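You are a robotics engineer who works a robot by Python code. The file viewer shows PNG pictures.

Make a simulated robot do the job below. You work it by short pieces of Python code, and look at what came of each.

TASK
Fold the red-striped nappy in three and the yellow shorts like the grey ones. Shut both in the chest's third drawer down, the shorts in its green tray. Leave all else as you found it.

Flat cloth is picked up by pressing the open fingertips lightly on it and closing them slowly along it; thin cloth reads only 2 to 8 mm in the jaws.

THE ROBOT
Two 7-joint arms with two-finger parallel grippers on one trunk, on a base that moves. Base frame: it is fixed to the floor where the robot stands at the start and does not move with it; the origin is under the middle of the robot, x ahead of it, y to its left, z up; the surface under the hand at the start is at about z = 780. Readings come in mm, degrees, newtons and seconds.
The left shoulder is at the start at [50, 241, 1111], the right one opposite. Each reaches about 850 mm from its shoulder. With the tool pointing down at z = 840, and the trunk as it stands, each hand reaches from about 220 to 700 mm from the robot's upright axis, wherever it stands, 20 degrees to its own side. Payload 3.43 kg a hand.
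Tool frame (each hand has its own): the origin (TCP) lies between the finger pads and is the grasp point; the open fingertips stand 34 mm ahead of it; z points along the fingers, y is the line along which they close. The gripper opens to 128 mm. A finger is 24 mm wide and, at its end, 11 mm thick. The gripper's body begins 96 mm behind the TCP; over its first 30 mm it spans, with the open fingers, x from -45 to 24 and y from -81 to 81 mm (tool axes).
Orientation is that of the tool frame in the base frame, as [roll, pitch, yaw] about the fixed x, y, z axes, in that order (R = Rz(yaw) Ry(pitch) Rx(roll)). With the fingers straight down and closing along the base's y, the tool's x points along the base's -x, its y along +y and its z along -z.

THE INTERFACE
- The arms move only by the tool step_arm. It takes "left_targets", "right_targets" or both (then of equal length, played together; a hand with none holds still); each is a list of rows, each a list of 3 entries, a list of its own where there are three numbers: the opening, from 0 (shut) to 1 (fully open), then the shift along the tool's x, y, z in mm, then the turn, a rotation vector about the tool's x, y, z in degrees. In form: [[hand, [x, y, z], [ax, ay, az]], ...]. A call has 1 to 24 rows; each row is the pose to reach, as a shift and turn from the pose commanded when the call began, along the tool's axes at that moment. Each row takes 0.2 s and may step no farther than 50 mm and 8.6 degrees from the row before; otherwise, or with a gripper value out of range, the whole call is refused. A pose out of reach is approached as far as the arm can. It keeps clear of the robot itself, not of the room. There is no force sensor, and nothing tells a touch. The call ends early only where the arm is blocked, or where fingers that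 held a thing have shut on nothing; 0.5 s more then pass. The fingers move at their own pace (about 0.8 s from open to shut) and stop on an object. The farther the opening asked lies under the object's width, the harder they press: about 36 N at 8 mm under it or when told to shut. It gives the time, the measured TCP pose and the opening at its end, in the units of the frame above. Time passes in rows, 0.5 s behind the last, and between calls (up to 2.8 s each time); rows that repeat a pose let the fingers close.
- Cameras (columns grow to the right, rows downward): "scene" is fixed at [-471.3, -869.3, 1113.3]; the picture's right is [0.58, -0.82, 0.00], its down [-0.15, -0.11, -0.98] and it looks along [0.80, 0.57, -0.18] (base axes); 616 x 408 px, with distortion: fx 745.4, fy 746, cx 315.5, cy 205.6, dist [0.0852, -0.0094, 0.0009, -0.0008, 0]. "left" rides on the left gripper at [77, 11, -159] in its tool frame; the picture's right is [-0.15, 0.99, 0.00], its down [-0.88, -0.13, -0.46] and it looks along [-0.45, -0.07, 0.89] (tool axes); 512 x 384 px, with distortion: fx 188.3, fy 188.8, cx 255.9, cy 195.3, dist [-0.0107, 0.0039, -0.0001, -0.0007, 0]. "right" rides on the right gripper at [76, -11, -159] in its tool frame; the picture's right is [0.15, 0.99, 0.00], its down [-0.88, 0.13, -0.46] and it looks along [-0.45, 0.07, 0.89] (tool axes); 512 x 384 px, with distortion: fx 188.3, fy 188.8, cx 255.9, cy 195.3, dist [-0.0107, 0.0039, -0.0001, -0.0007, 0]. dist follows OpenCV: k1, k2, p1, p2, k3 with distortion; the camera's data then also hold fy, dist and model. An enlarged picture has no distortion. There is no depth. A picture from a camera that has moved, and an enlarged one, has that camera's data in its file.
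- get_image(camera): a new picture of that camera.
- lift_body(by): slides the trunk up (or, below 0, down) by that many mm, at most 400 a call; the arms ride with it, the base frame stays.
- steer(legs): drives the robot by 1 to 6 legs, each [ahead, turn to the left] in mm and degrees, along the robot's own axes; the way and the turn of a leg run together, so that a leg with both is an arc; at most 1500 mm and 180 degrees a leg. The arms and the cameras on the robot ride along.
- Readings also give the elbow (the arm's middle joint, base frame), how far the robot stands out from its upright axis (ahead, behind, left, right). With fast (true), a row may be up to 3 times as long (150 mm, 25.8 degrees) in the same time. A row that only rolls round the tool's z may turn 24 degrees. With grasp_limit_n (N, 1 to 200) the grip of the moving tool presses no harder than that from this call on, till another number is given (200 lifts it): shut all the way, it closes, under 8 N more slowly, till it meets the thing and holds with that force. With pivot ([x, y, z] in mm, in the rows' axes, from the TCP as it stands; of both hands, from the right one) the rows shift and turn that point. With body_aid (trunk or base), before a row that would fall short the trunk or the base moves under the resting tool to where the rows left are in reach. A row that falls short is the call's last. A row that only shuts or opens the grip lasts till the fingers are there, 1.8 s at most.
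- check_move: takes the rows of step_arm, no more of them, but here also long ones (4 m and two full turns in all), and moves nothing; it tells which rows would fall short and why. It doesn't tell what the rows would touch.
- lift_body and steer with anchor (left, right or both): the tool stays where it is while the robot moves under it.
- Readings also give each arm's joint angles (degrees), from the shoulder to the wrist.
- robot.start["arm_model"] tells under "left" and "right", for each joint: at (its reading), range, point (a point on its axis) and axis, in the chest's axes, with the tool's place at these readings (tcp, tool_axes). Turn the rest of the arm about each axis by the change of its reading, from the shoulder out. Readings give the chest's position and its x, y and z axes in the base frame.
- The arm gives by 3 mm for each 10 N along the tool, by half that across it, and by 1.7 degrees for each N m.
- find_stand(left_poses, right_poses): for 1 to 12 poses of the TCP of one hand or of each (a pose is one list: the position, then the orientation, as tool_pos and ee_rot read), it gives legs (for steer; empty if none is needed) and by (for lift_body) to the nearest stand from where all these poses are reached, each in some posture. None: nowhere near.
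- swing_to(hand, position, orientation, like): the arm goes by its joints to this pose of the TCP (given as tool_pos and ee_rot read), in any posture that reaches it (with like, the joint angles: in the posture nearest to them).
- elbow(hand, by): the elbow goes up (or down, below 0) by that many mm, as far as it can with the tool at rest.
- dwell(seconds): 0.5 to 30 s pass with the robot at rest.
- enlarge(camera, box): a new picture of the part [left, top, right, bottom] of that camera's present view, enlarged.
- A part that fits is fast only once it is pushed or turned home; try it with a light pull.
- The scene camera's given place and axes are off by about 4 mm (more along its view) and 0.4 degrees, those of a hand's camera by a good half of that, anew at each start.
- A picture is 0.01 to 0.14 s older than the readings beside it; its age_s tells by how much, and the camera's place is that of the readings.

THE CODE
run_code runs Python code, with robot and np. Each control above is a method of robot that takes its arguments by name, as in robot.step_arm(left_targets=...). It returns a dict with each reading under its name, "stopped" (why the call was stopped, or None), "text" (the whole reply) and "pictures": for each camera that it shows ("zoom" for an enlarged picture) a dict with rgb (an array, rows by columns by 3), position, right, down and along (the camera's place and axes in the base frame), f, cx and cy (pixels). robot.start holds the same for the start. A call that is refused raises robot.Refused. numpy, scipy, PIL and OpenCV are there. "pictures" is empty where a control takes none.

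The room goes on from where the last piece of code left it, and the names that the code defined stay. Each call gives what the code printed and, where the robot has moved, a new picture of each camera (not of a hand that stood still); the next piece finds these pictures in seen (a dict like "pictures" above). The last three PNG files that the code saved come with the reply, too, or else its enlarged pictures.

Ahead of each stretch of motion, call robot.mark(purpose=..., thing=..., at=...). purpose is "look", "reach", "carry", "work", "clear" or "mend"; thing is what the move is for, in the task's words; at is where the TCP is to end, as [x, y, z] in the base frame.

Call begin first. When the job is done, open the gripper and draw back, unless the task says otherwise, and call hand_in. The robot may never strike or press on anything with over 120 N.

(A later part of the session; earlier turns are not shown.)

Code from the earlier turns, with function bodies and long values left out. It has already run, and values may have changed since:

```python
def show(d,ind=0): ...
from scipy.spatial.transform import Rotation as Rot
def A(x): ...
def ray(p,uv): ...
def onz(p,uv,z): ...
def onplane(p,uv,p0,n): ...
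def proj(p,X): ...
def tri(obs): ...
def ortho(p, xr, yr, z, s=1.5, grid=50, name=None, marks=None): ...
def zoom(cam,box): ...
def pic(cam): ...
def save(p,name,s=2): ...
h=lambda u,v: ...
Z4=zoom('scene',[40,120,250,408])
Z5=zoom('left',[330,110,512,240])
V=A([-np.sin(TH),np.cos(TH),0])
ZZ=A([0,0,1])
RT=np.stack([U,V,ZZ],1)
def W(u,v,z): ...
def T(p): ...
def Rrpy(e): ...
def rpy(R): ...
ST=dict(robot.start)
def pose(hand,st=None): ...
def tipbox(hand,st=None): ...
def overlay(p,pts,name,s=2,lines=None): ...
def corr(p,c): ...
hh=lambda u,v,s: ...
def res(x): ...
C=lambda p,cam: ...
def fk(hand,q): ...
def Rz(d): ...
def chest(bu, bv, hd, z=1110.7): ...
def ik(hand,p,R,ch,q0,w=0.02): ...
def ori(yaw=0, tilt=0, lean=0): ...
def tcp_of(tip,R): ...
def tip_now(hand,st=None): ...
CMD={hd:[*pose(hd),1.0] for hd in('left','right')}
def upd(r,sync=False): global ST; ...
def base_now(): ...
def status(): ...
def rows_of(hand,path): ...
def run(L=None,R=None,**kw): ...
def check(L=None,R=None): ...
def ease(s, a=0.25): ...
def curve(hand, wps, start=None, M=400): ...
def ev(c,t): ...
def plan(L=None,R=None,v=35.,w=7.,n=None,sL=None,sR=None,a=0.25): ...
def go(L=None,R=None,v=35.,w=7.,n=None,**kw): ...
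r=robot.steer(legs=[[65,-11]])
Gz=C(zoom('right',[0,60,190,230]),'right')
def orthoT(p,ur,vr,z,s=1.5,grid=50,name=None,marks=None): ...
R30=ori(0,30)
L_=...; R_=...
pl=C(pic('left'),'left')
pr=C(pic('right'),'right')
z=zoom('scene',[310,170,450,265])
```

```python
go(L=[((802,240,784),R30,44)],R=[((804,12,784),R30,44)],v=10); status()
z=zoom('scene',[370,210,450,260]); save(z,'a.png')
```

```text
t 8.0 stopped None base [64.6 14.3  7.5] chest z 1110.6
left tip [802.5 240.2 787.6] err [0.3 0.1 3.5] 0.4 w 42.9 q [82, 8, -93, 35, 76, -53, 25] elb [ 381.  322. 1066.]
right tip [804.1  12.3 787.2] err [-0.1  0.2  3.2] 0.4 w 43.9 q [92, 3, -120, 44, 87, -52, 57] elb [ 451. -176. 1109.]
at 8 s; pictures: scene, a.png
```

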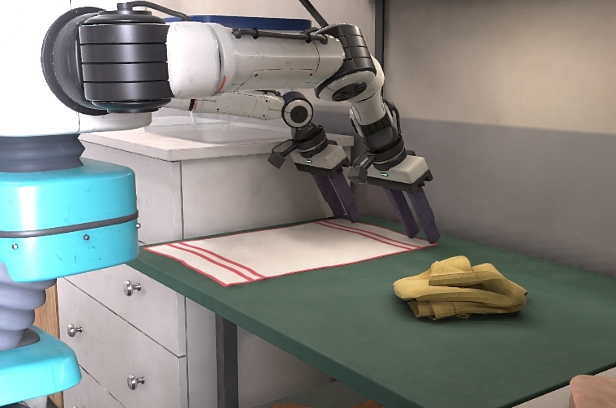

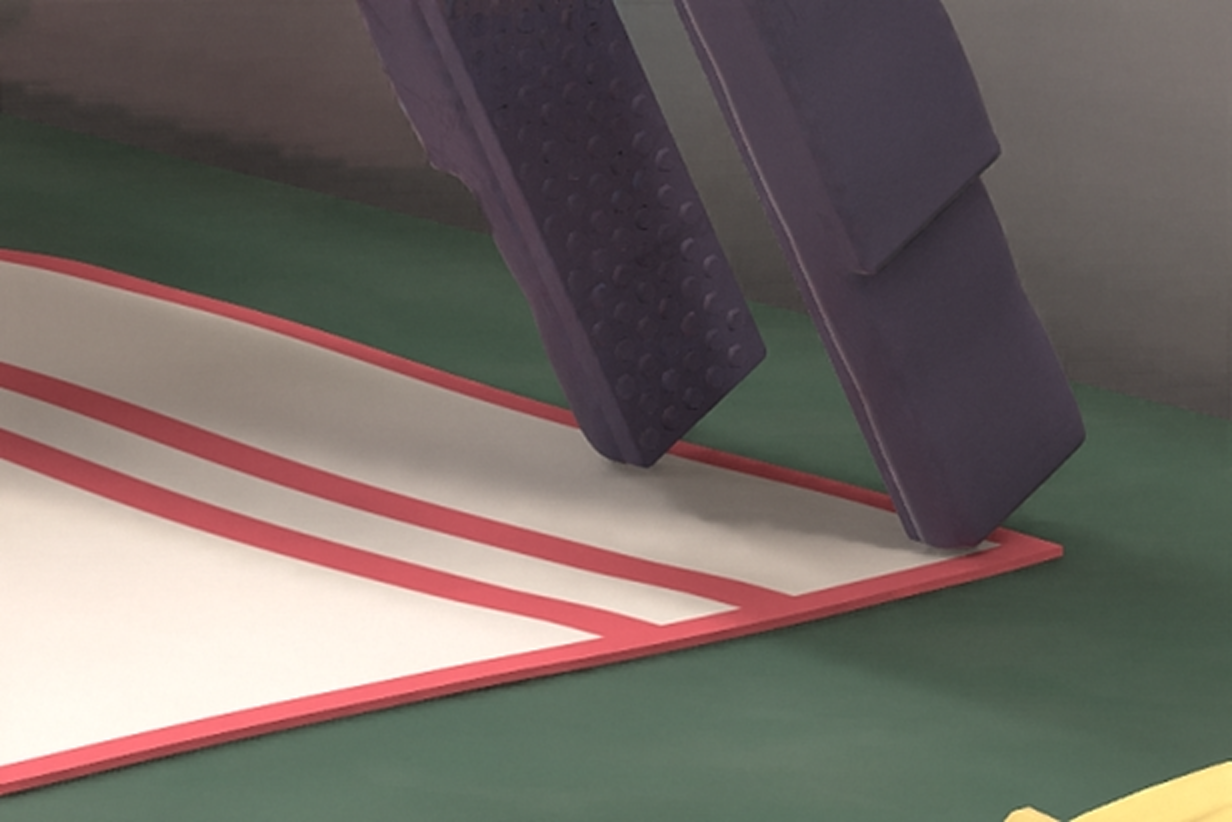

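```python
def pinch_rows(hand,dv,w0,n=8,dz=0,hold=3,wend=0):
    p,R,o=CMD[hand]; out=[]
    for i in range(1,n+hold+1):
        w=w0+(wend-w0)*min(1,i/n); s=np.clip((i-1)/n,0,1)
        out.append((p+RT@A(dv)*s+ZZ*dz*min(1,i/2),R,w/128))
    return out
robot.mark(purpose='work',thing='red-striped nappy, pinch the far corners',at=tcp_of((802,222,785),R30).round().tolist())
run(pinch_rows('left',(0,-18,0),44,dz=1),pinch_rows('right',(0,18,0),44,dz=1)); status()
save(zoom('scene',[310,190,450,265]),'a.png'); save(zoom('right',[196,110,316,200]),'b.png'); save(zoom('left',[196,110,316,200]),'c.png')
```

```text
t 10.6 stopped None base [64.6 14.3  7.5] chest z 1110.5
left tip [802.1 223.3 787.6] err [-0.   1.2  2.6] 0.4 w 2.3 q [82, 6, -93, 34, 75, -54, 27] elb [ 383.  312. 1066.]
right tip [804.2  29.  787.3] err [ 0.  -0.9  2.3] 0.4 w 2.1 q [90, -1, -119, 39, 87, -53, 56] elb [ 448. -157. 1102.]
at 11 s; pictures: scene, right, left, a.png, b.png, c.png
```

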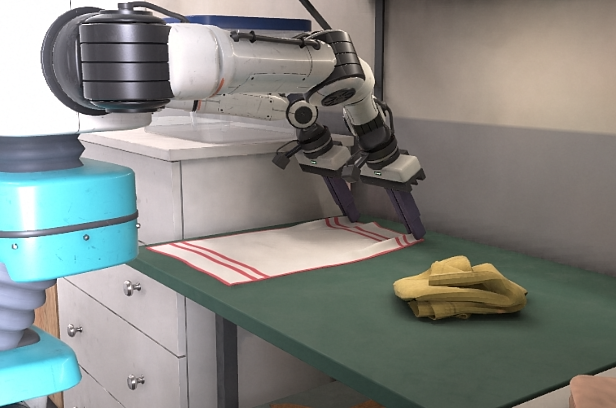

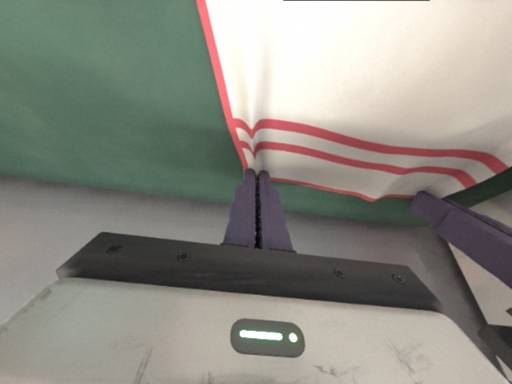

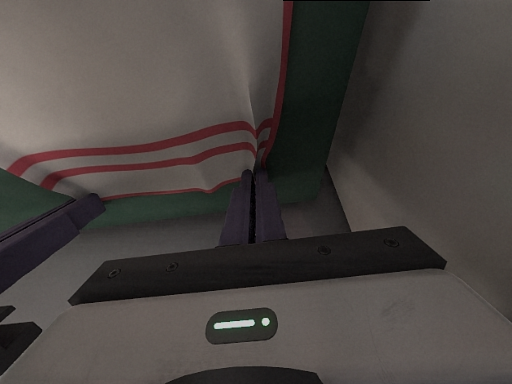

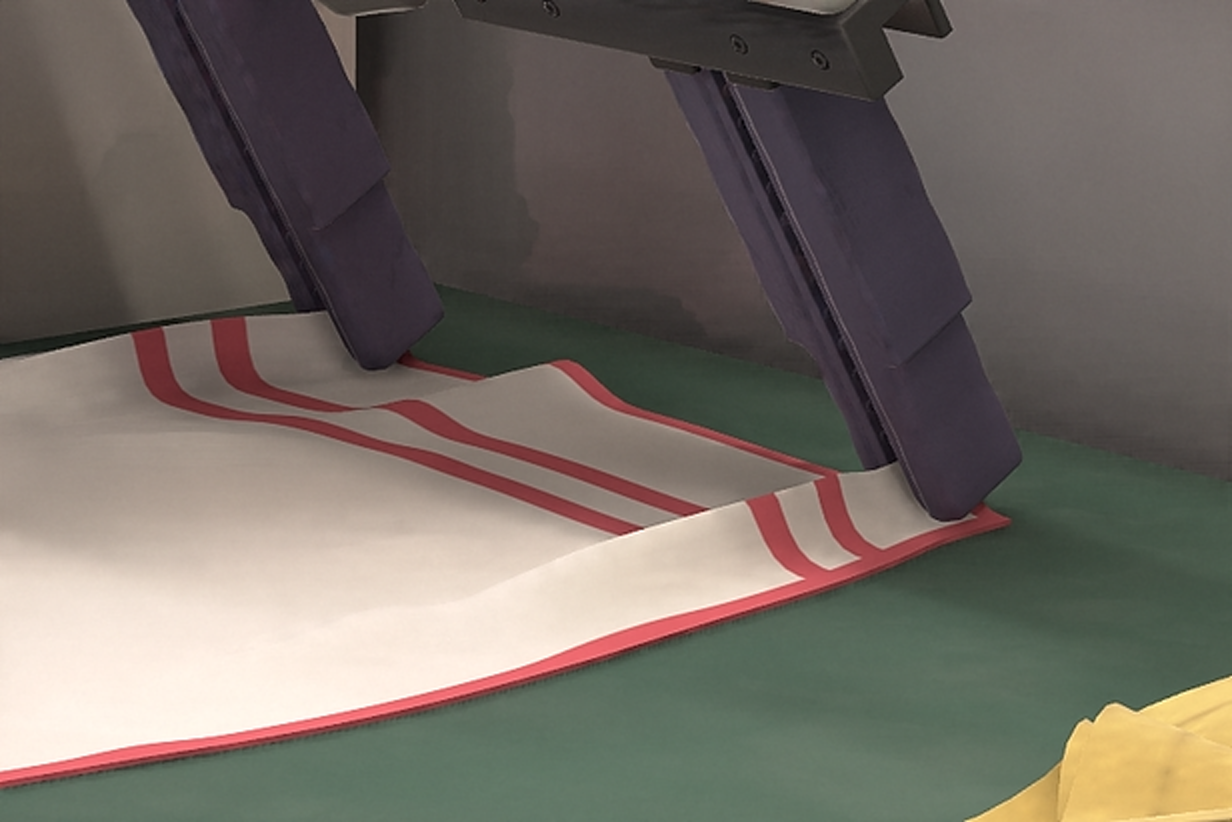

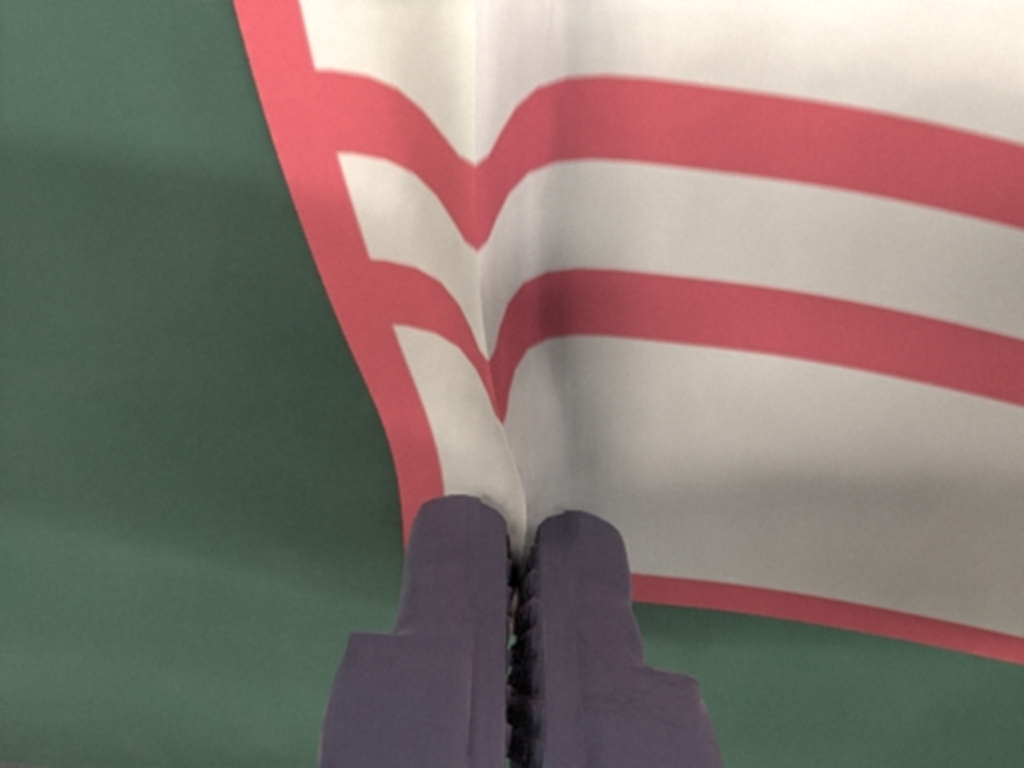

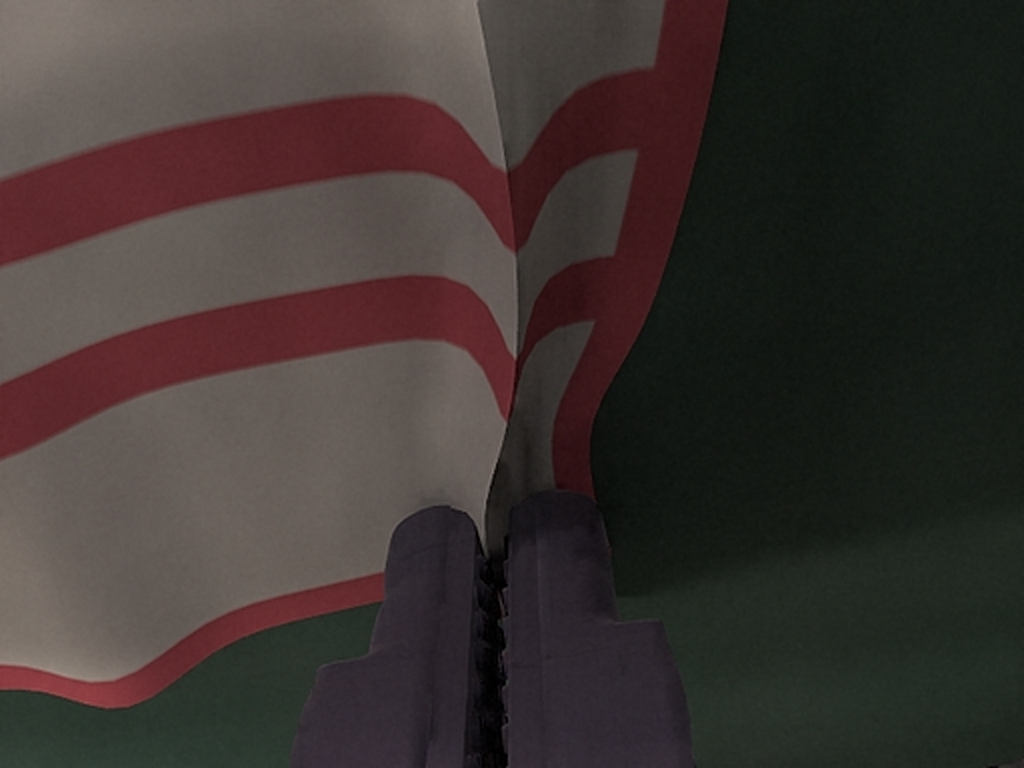

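```python
pts=[(778,838,31),(722,888,35),(657,902,39),(598,872,43),(562,826,45)]
L_,R_=plan(L=[((u,224,z),ori(0,t),0) for u,z,t in pts],R=[((u,28,z),ori(0,t),0) for u,z,t in pts],v=26)
print(len(L_)); check(L_,R_)
robot.mark(purpose='work',thing='red-striped nappy, fold the far third in',at=tcp_of((552,224,812),ori(0,45)).round().tolist())
run(L_,R_); status()
z=C(zoom('scene',[200,170,440,300]),'scene'); overlay(z,[W(u,-22,782) for u in(356,506,656)],'a.png')
```

```text
18
every row is in reach
t 14.7 stopped None base [64.6 14.3  7.5] chest z 1110.7
left tip [562.9 224.4 826.1] err [0.8 0.4 0.1] 0.2 w 2.3 q [83, 47, -103, 127, 29, -71, 87] elb [ 274.  501. 1080.]
right tip [562.   27.8 825.7] err [ 0.1 -0.2 -0.1] 0.4 w 2.1 q [112, 4, -129, 118, 52, -73, 133] elb [ 433. -188. 1218.]
at 15 s; pictures: scene, right, left, a.png
```

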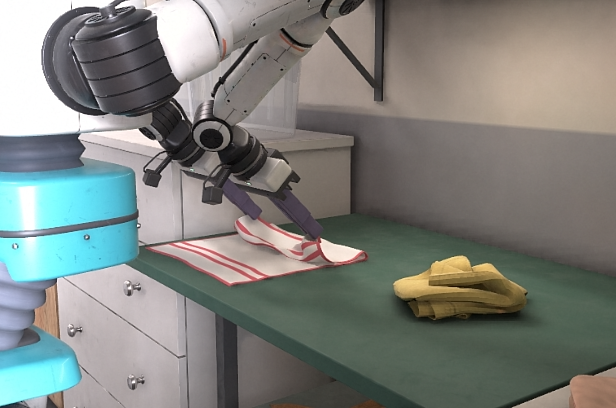

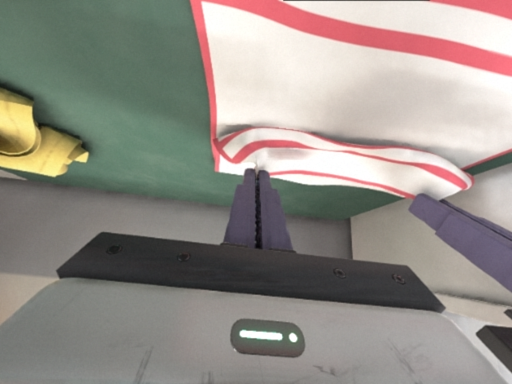

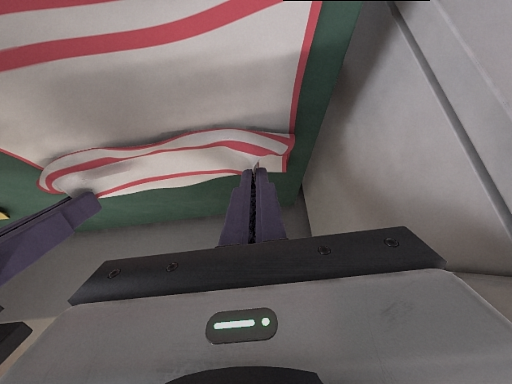

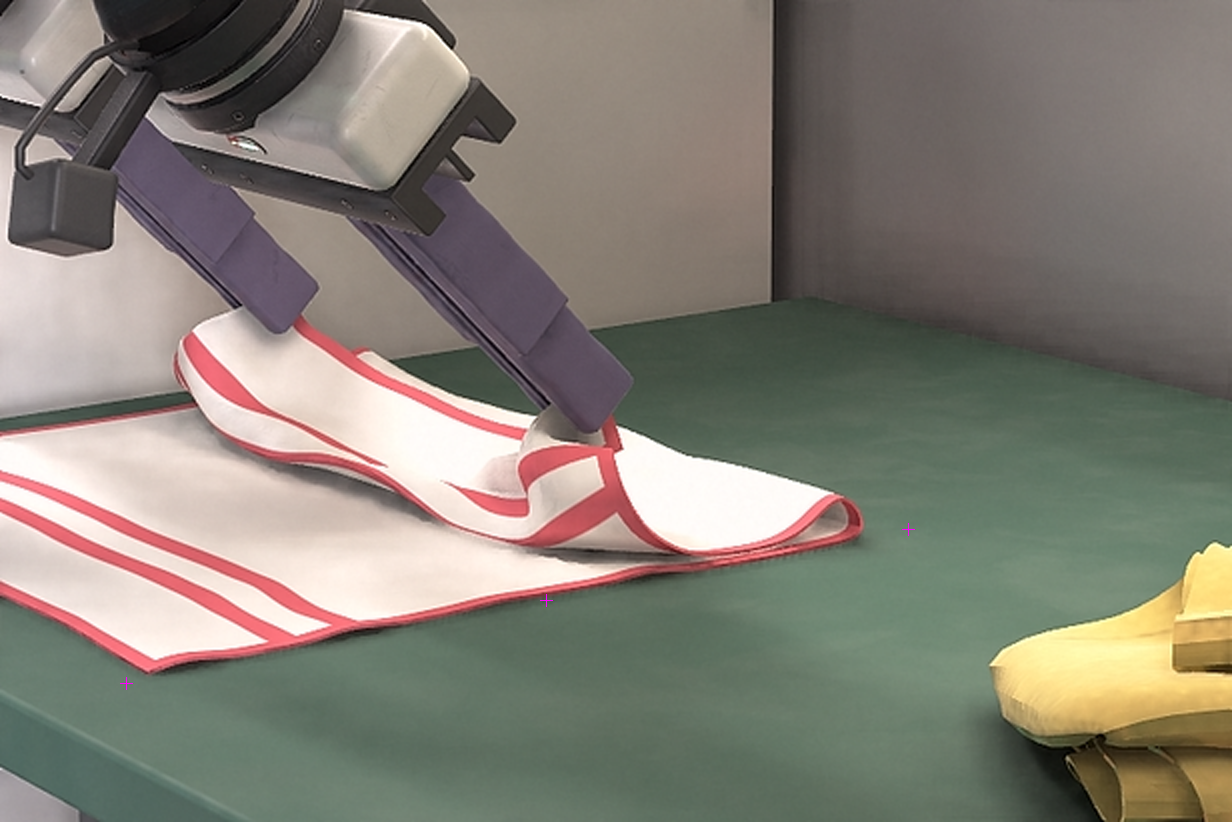

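```python
robot.mark(purpose='mend',thing='red-striped nappy, lay the far edge down for a better pinch',at=tcp_of((733,224,787),R30).round().tolist())
r=robot.steer(legs=[[32,0]]); upd(r,True); status()
pts=[(660,838,39),(715,815,32),(733,788,30)]
L_,R_=plan(L=[((u,224,z),ori(0,t),0) for u,z,t in pts],R=[((u,28,z),ori(0,t),0) for u,z,t in pts],v=26)
run(L_,R_); status()
z=C(zoom('scene',[200,170,440,300]),'scene'); overlay(z,[W(u,-22,782) for u in(356,506,656)],'a.png')
```

```text
t 15.9 stopped None base [93.3 16.8  7.3] chest z 1110.7
left tip [593.4 228.3 826.1] err [0. 0. 0.] 0.0 w 2.3 q [83, 47, -103, 127, 29, -71, 87] elb [ 304.  505. 1080.]
right tip [593.1  31.9 826.5] err [0. 0. 0.] 0.0 w 2.1 q [113, 4, -129, 118, 52, -73, 134] elb [ 464. -184. 1218.]
t 18.2 stopped None base [93.5 16.9  7.3] chest z 1111.0
left tip [733.3 223.1 788.2] err [ 0.2 -0.8  0.2] 0.3 w 2.3 q [85, 26, -99, 79, 63, -59, 55] elb [ 378.  420. 1083.]
right tip [733.2  27.9 788.1] err [ 0.2 -0.1  0.1] 0.1 w 2.1 q [101, 10, -124, 79, 74, -55, 87] elb [ 481. -212. 1160.]
at 18 s; pictures: scene, right, left, a.png
```

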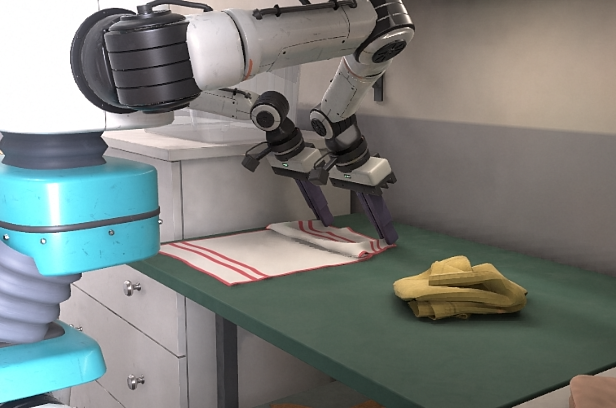

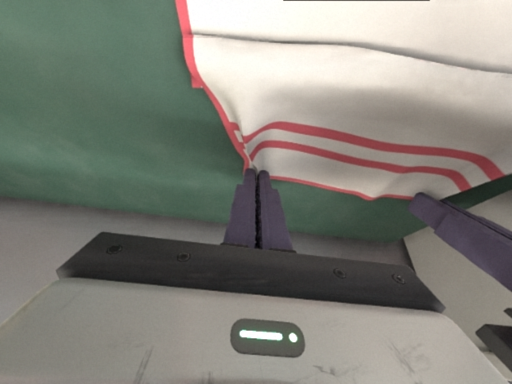

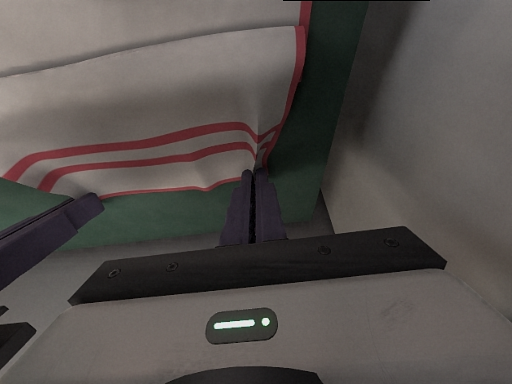

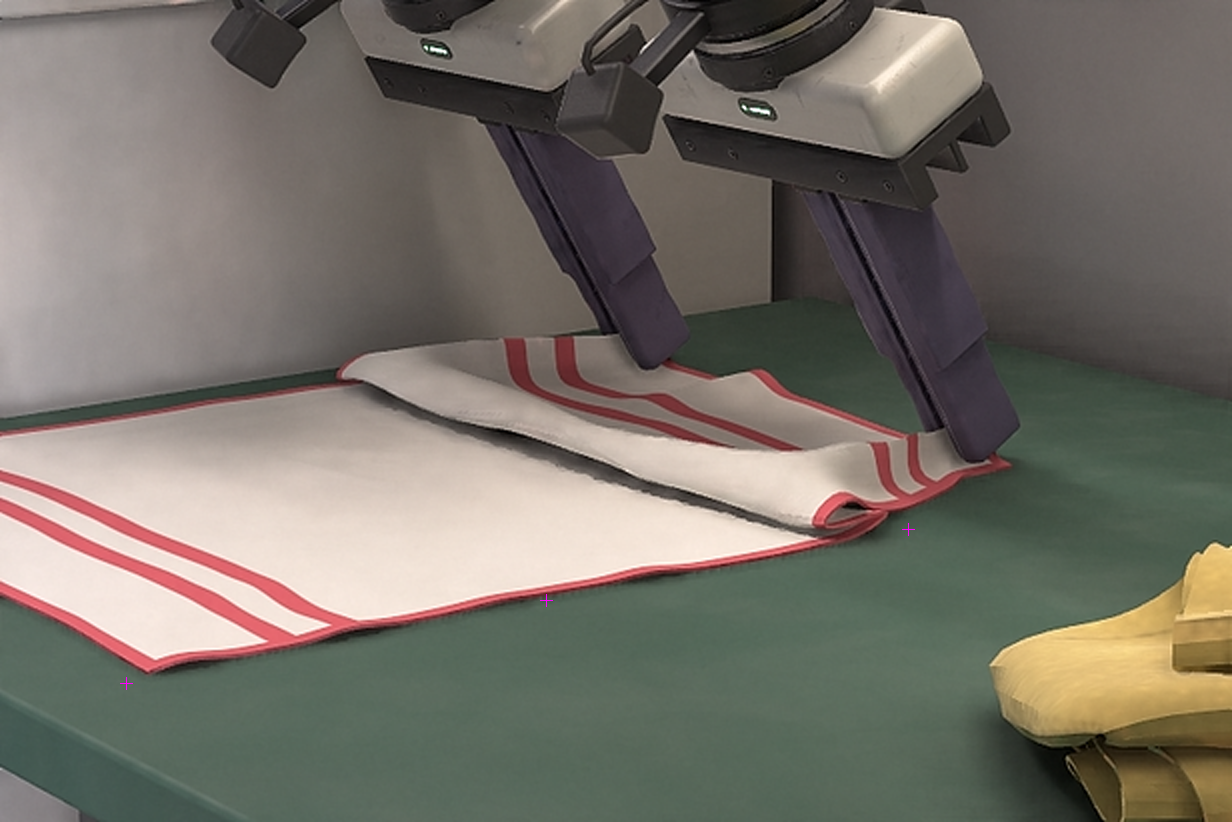

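```python
X,e=tri([(C(Z4,'scene'),h(477,87)),(C(Z5,'left'),h(373,514))]); print('chest top corner',T(X),e)
print(T(onplane(C(Z4,'scene'),[h(1003,47),h(523,500),h(503,677),h(523,675)],X,V)))
print('box',T(onz(C(Z4,'scene'),[h(590,66),h(835,45),h(405,35)],X[2])))
def unpinch_rows(hand,dv,w1,n=6,dz=0,hold=1):
    p,R,o=CMD[hand]; out=[]
    for i in range(1,n+hold+1):
        w=w1*min(1,i/n); s=np.clip((i-1)/n,0,1)
        out.append((p+RT@A(dv)*s+ZZ*dz,R,w/128))
    return out
run(unpinch_rows('left',(0,19,0),42,dz=-1.5,hold=2),unpinch_rows('right',(0,-19,0),42,dz=-1.5,hold=2)); status()
ch=chest(*base_now())
for hd,yaw,v in(('left',-90,250),('right',90,3)):
    for u,z,tl in[(712,781,0),(640,900,20),(520,795,45),(385,781,0),(640,795,-15),(640,795,-25)]:
        R=ori(0,tl)@Rz(-yaw); s=ik(hd,tcp_of((u,v,z),R),R,ch,A(ST[hd+'_joint angles'])-A([0,0,0,0,0,0,90])); print(hd,u,tl,round(s[1]),s[0].round(0),s[2].round(0),T(R[:,0]).round(2))
```

```text
chest top corner [435.51292914 323.10466585 952.25515813] [0.9 0.9]
[[881.00431985 323.10466585 953.63509733]
 [459.52647571 323.10466585 665.08080988]
 [439.77320505 323.10466585 540.8323019 ]
 [454.98155338 323.10466585 538.66803276]]
box [[559.97204549 397.72096409 952.25515813]
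 [793.70142212 426.70291575 952.25515813]
 [555.62531478 713.79962286 952.25515813]]
t 20.1 stopped None base [93.5 16.9  7.3] chest z 1109.9
left tip [733.  242.9 787.6] err [-0.1 -0.1  1.1] 0.2 w 41.6 q [85, 29, -98, 79, 63, -58, 53] elb [ 371.  432. 1081.]
right tip [733.3   9.2 787.4] err [0.3 0.2 0.9] 0.3 w 41.9 q [102, 13, -126, 82, 74, -53, 87] elb [ 480. -227. 1164.]
left 712 0 0 [ 83.   5. -86.  27.  84. -86. -75.] [ 418.  307. 1076.] [-0.  1.  0.]
left 640 20 0 [ 98.  38. -93.  96.  81. -79. -38.] [ 342.  469. 1144.] [-0.  1. -0.]
left 520 45 0 [  70.   58. -101.  139.   16.  -75.   -2.] [ 248.  534. 1044.] [-0.  1. -0.]
left 385 0 0 [  90.   54. -104.  133.   81.  -80.  -17.] [ 278.  525. 1106.] [-0.  1.  0.]
left 640 -15 0 [  84.    6.  -86.   30.   88. -101.  -74.] [ 417.  314. 1078.] [-0.  1.  0.]
left 640 -25 25 [  83.   -5.  -81.    8.   81. -105.  -85.] [ 421.  257. 1079.] [-0.  1.  0.]
right 712 0 0 [  90.    5. -107.   42.  103.  -79.  -47.] [ 483. -184. 1105.] [-0. -1.  0.]
right 640 20 0 [ 116.   20. -116.   97.   93.  -68.   -8.] [ 453. -270. 1235.] [-0. -1. -0.]
right 520 45 0 [  99.    7. -125.  130.   42.  -91.   50.] [ 481. -198. 1149.] [-0. -1. -0.]
right 385 0 0 [ 109.   15. -119.  127.   91.  -60.   23.] [ 470. -244. 1199.] [-0. -1.  0.]
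right 640 -15 0 [  89.    6. -104.   43.  110.  -91.  -47.] [ 483. -189. 1103.] [-0. -1.  0.]
right 640 -25 9 [  84.  -10.  -98.    8.  106. -104.  -65.] [ 463. -108. 1076.] [-0. -1.  0.]
at 20 s; pictures: scene, right, left
```

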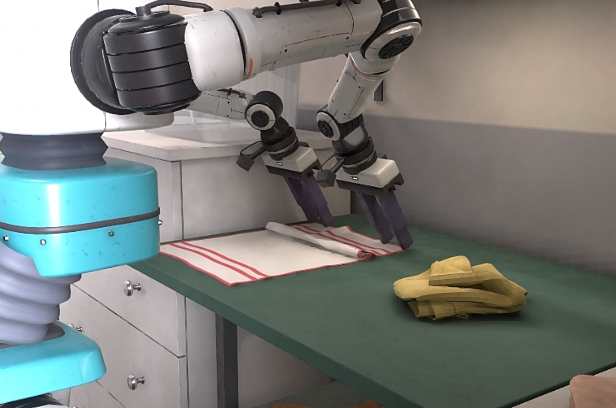

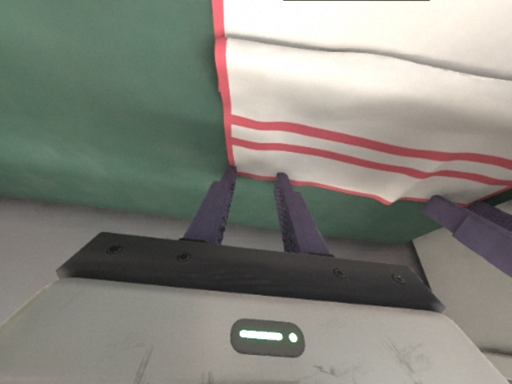

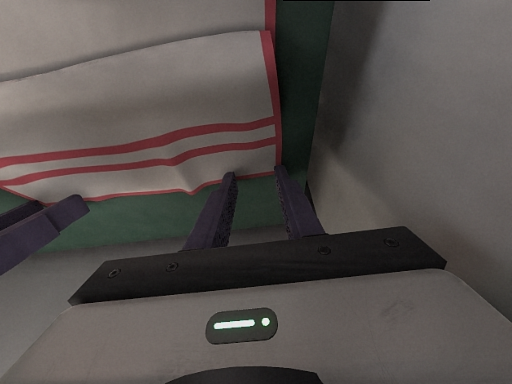

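```python
def oriB(yaw,tilt=0,lean=0):
    # spin about the fingers first, then lean (fingers to the left), then tilt (fingers away), in table axes
    return RT@Rot.from_euler('y',-tilt,degrees=True).as_matrix()@Rot.from_euler('x',lean,degrees=True).as_matrix()@Rz(yaw)@np.diag([-1,1,-1.])
orthoT(C(seen['left'],'left'),(600,800),(130,330),783,s=4,grid=20,name='a.png'); orthoT(C(seen['right'],'right'),(600,800),(-80,120),783,s=4,grid=20,name='b.png')
L_,R_=plan(L=[((728,228,825),oriB(-5,24,4),40),((716,222,845),oriB(-45,10,8),38),((712,243,812),oriB(-90,0,8),36)],
           R=[((728,9,825),oriB(5,24),40),((716,6,840),oriB(45,10),38),((712,4,812),oriB(90),36)],v=30,w=8)
print(len(L_)); check(L_,R_)
robot.mark(purpose='reach',thing='red-striped nappy, far edge',at=tcp_of((712,243,781),oriB(-90,0,8)).round().tolist())
run(L_,R_); status()
z=C(zoom('scene',[270,130,440,270]),'scene'); save(z,'c.png')
```

```text
18
every row is in reach
t 24.0 stopped None base [93.5 16.9  7.3] chest z 1110.0
left tip [711.9 242.6 812.1] err [-0.1 -0.3  0.1] 0.2 w 35.6 q [89, -1, -97, 26, 89, -88, -71] elb [ 422.  282. 1100.]
right tip [712.4   4.2 811.6] err [ 0.4  0.2 -0.4] 0.2 w 35.9 q [94, 6, -107, 44, 105, -81, -46] elb [ 483. -186. 1123.]
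at 24 s; pictures: scene, right, left, a.png, b.png, c.png
```

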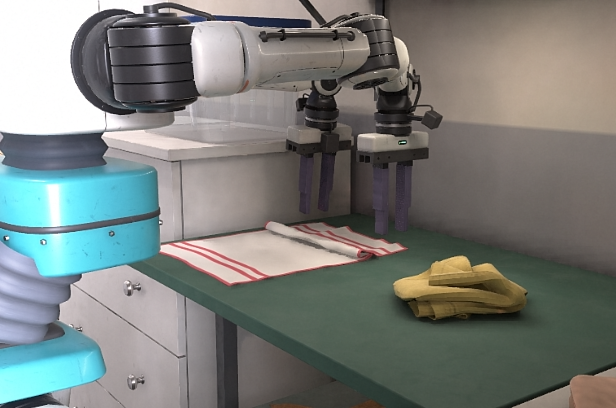

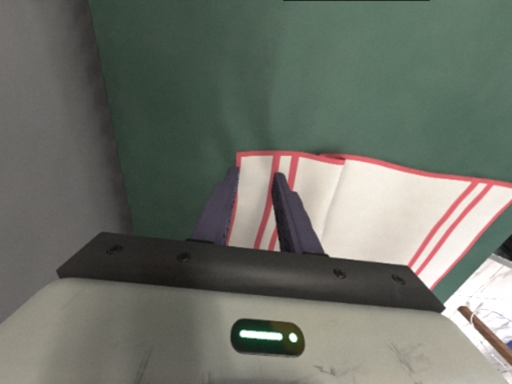

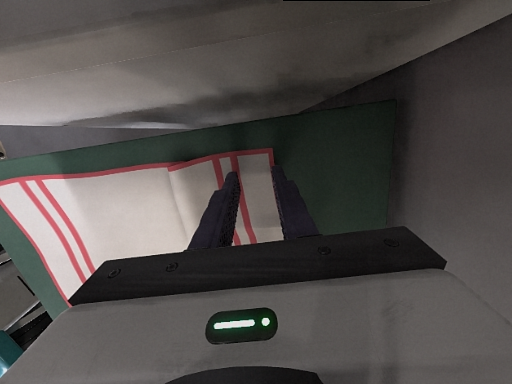

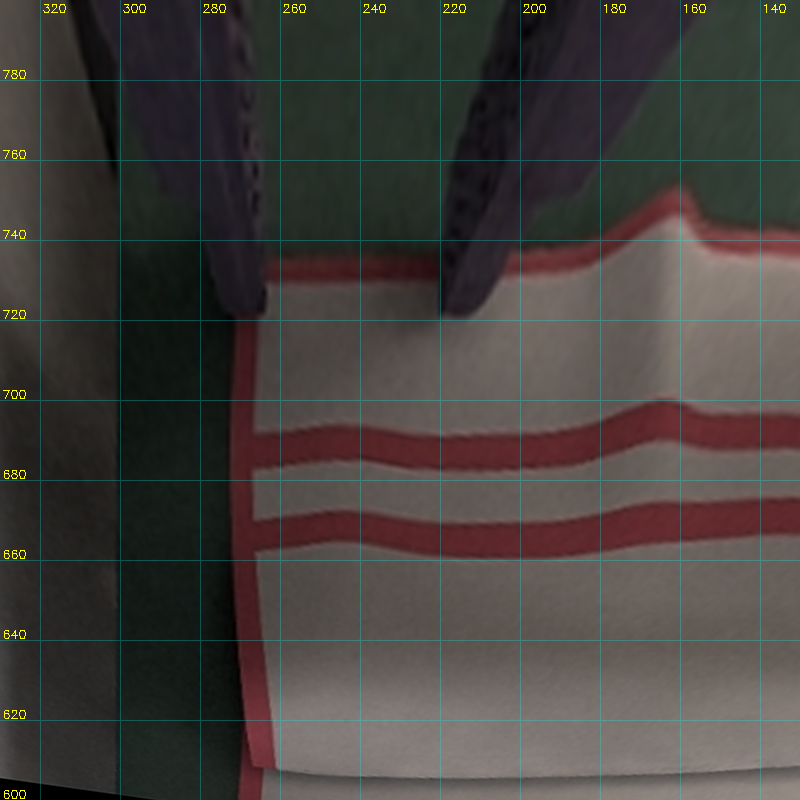

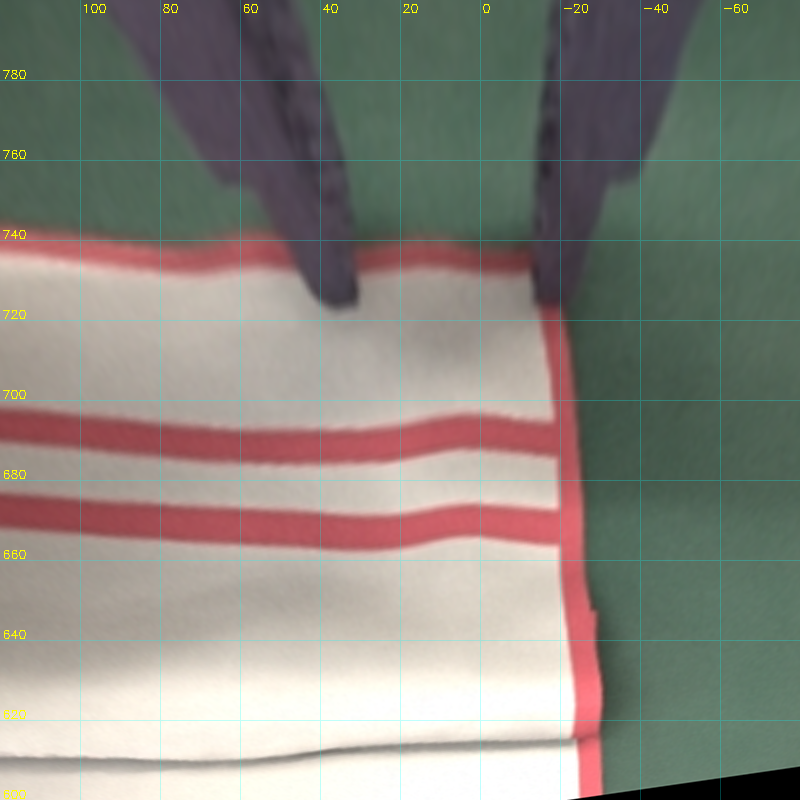

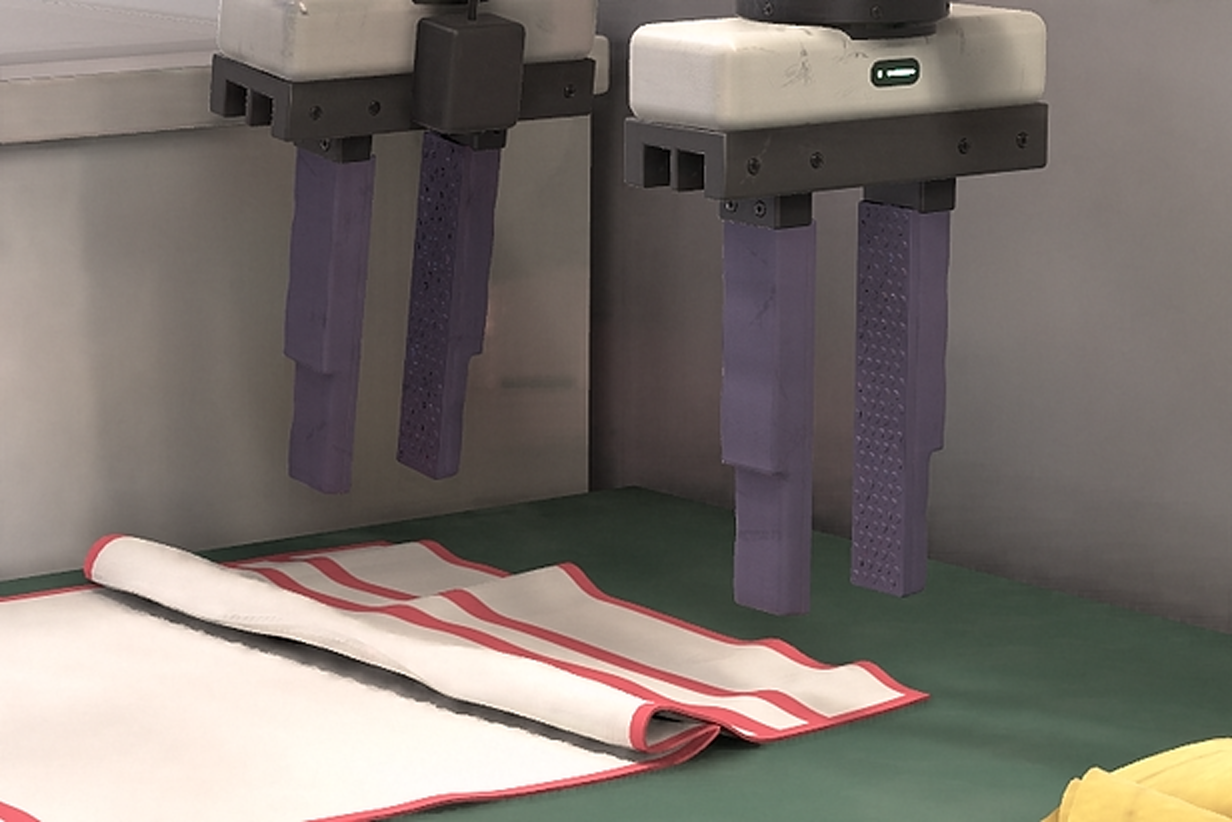

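```python
print('NR',T(onz(C(S:=zoom('scene',[200,260,280,300]),'scene'),(0,0),782)).shape)
orthoT(C(seen['left'],'left'),(330,780),(150,320),782,s=2,grid=20,name='b.png'); orthoT(C(seen['right'],'right'),(330,780),(-60,110),782,s=2,grid=20,name='c.png')
a,b=plan(L=[((710,243,781),oriB(-90,0,8),36)],R=[((712,4,779.3),oriB(90),36)],v=10)
sv={k:list(v) for k,v in CMD.items()}
CMD['left']=list(a[-1]);CMD['right']=list(b[-1])
a+=[a[-1]]+pinch_rows('left',(-15,0,0),36,n=7); b+=[b[-1]]+pinch_rows('right',(-15,0,0),36,n=7)
CMD.update(sv)
run(a,b); status()
save(zoom('scene',[270,180,440,270]),'a.png')
```

```text
NR (1, 3)
t 27.8 stopped None base [93.5 16.9  7.3] chest z 1110.7
left tip [696.3 243.2 783.1] err [1.  0.3 2.1] 0.6 w 2.1 q [86, 6, -98, 39, 86, -85, -64] elb [ 417.  316. 1089.]
right tip [698.    4.4 781.6] err [0.9 0.5 2.3] 0.2 w 2.3 q [92, 8, -110, 50, 105, -76, -42] elb [ 485. -197. 1117.]
at 28 s; pictures: scene, right, left, b.png, c.png, a.png
```

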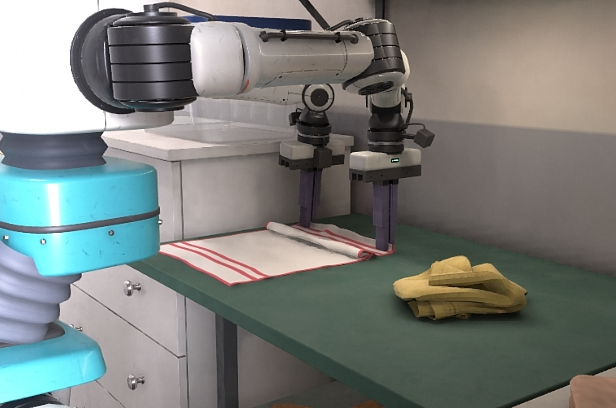

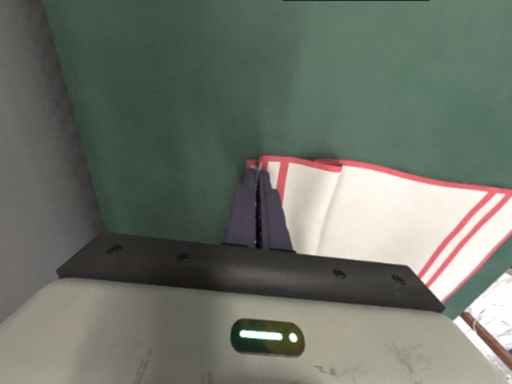

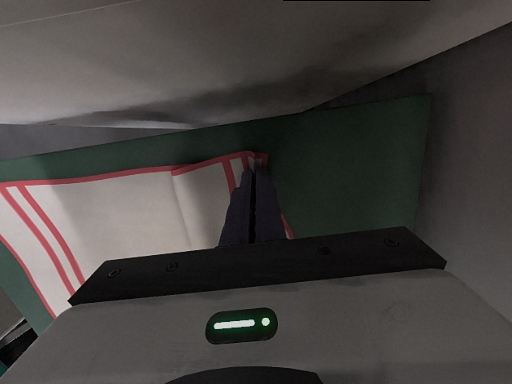

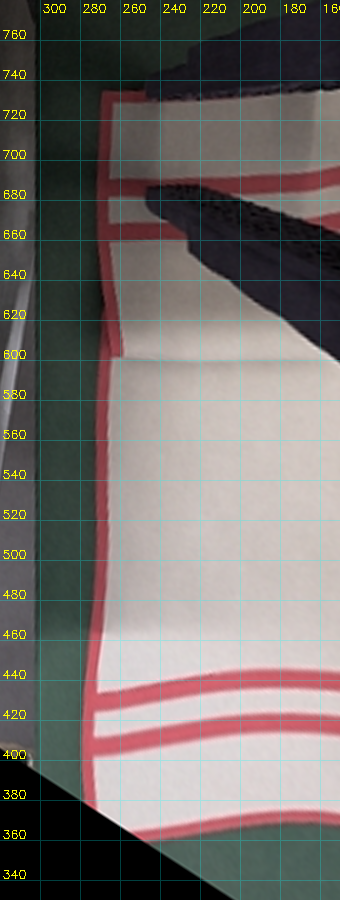

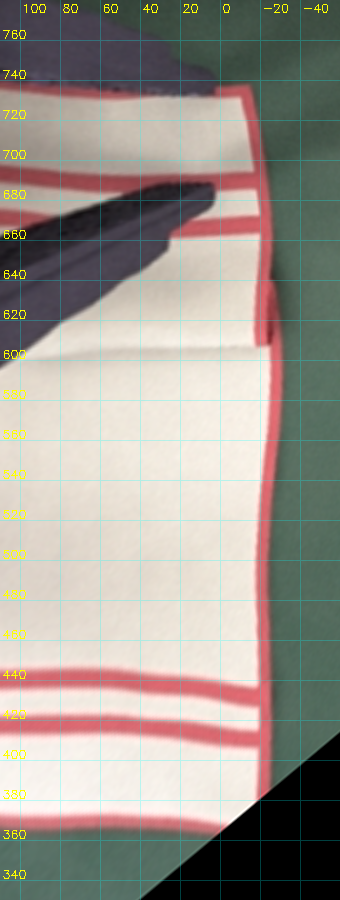

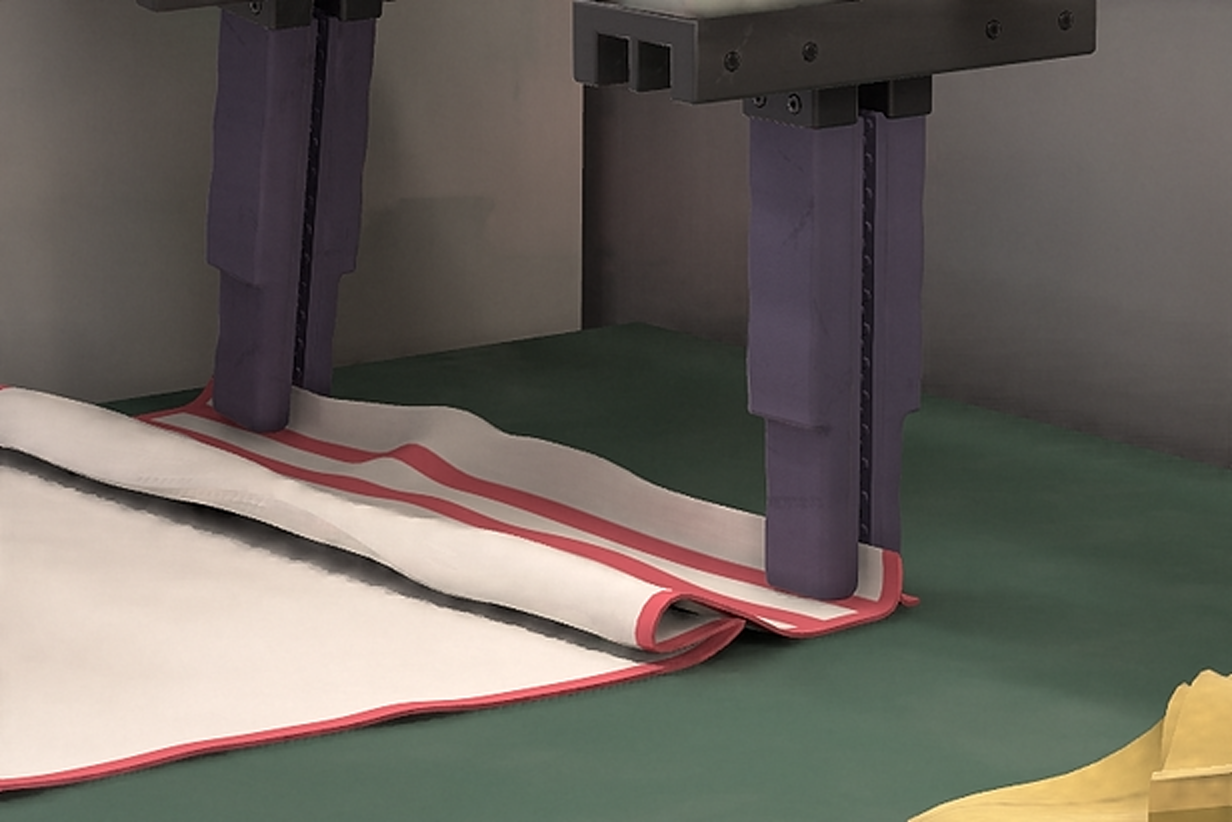

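```python
pts=[(699,832,4),(675,880,15),(625,866,28),(584,824,39),(560,796,45)]
L_,R_=plan(L=[((u,244,z),oriB(-90,t,8),0) for u,z,t in pts],R=[((u,2,z),oriB(90,t),0) for u,z,t in pts],v=24)
print(len(L_)); check(L_,R_)
robot.mark(purpose='work',thing='red-striped nappy, fold the far third in',at=tcp_of((560,244,796),oriB(-90,45,8)).round().tolist())
run(L_,R_); status()
z=C(zoom('scene',[200,170,440,300]),'scene'); overlay(z,[W(u,-22,782) for u in(361,511,661)],'a.png')
orthoT(C(pic('left'),'left'),(330,780),(100,320),785,s=2,grid=20,name='b.png'); orthoT(C(pic('right'),'right'),(330,780),(-60,160),785,s=2,grid=20,name='c.png')
```

```text
16
every row is in reach
t 31.4 stopped None base [93.5 16.9  7.3] chest z 1110.7
left tip [559.8 244.1 795.4] err [-0.1  0.  -0.6] 0.2 w 2.1 q [86, 41, -114, 130, 24, -82, 10] elb [ 328.  486. 1086.]
right tip [559.7   2.  795.9] err [-0.1 -0.1  0.1] 0.4 w 2.3 q [104, 9, -129, 125, 43, -82, 47] elb [ 478. -210. 1172.]
at 31 s; pictures: scene, right, left, a.png, b.png, c.png
```

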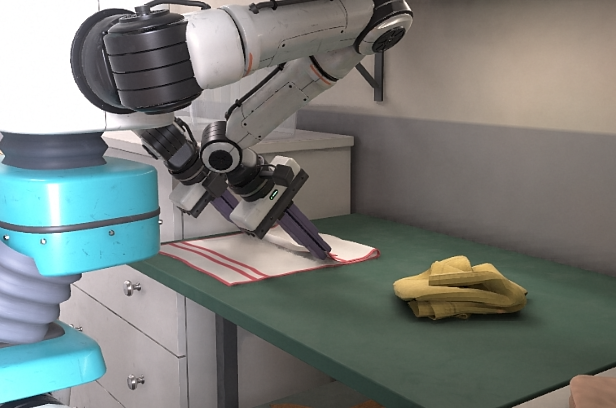

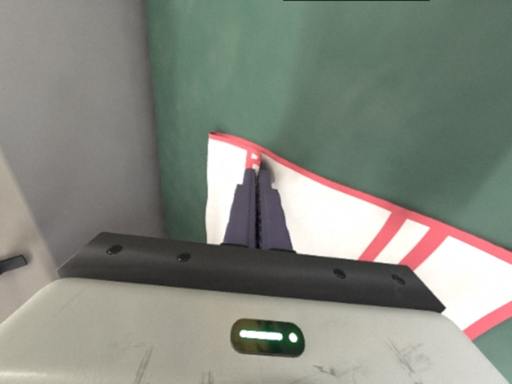

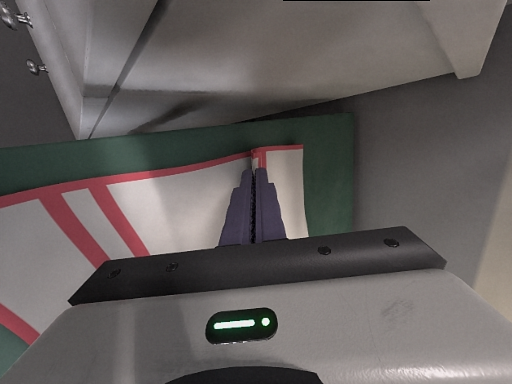

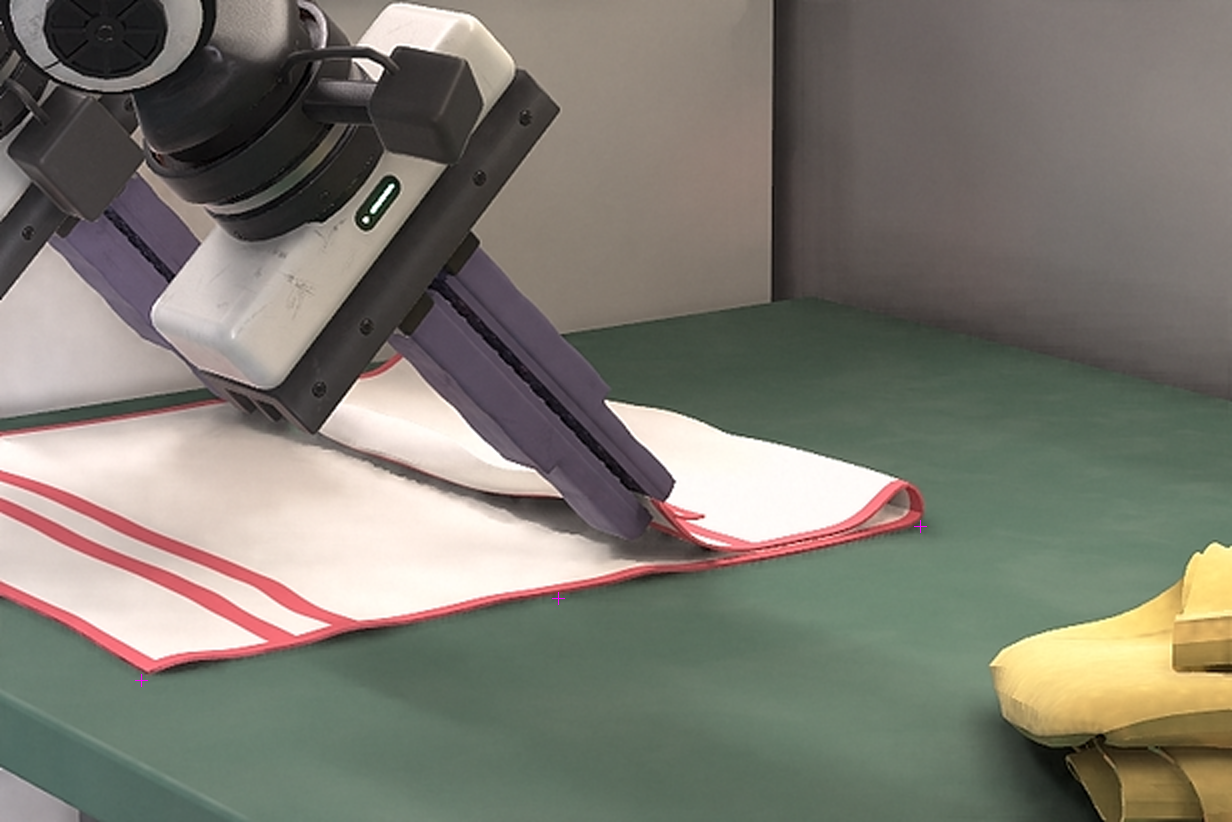

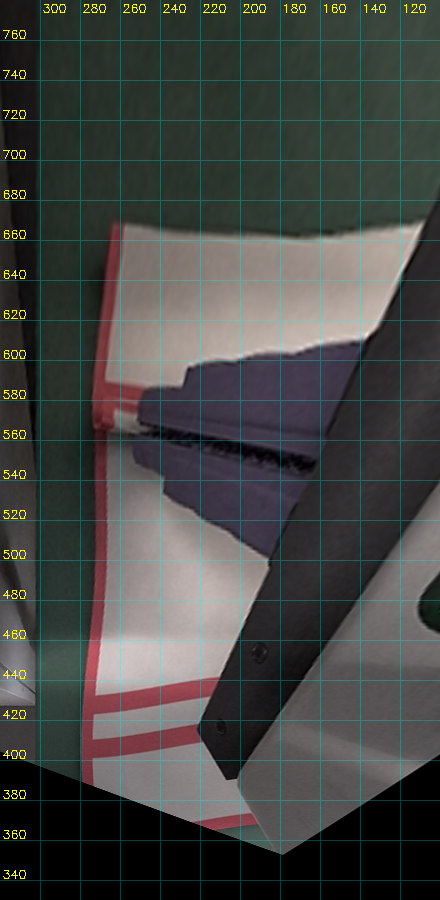

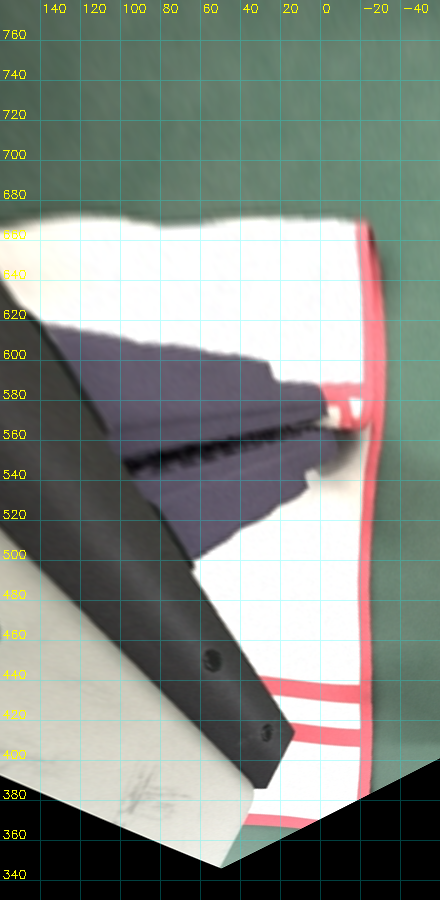

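```python
robot.mark(purpose='clear',thing='red-striped nappy, let the far flap go',at=tcp_of((530,244,830),oriB(-90,35,8)).round().tolist())
def open_rows(hand,dirv,w1,n=4,hold=1):
    p,R,o=CMD[hand]; return [(p+RT@A(dirv)*(w1/2)*min(1,i/n),R,w1/128*min(1,i/n)) for i in range(1,n+hold+1)]
d=(0.707,0,0.707)
a=open_rows('left',d,36); b=open_rows('right',d,36)
a2,b2=plan(L=[((540,244,820),oriB(-90,42,8),36),((470,246,845),oriB(-90,22,6),36),((386,250,815),oriB(-90,0,0),36)],
           R=[((540,2,820),oriB(90,42),36),((470,2,845),oriB(90,22),36),((388,3,815),oriB(90,0),36)],v=26,sL=a[-1],sR=b[-1])
check(a+a2,b+b2)
run(a+a2,b+b2); status()
z=C(zoom('scene',[200,170,440,300]),'scene'); overlay(z,[W(u,-22,782) for u in(361,511,661)],'a.png')
orthoT(C(pic('left'),'left'),(330,700),(100,320),782,s=2.5,grid=20,name='b.png'); orthoT(C(pic('right'),'right'),(330,700),(-60,160),782,s=2.5,grid=20,name='c.png')
```

```text
every row is in reach
t 35.1 stopped None base [93.5 16.9  7.3] chest z 1111.2
left tip [386.3 250.2 814.3] err [ 0.2  0.1 -0.7] 0.2 w 36.1 q [95, 54, -102, 134, 87, -82, -18] elb [ 277.  527. 1125.]
right tip [387.9   3.1 814.6] err [-0.1  0.2 -0.4] 0.2 w 36.4 q [105, 21, -109, 127, 93, -71, 21] elb [ 473. -269. 1180.]
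at 35 s; pictures: scene, right, left, a.png, b.png, c.png
```

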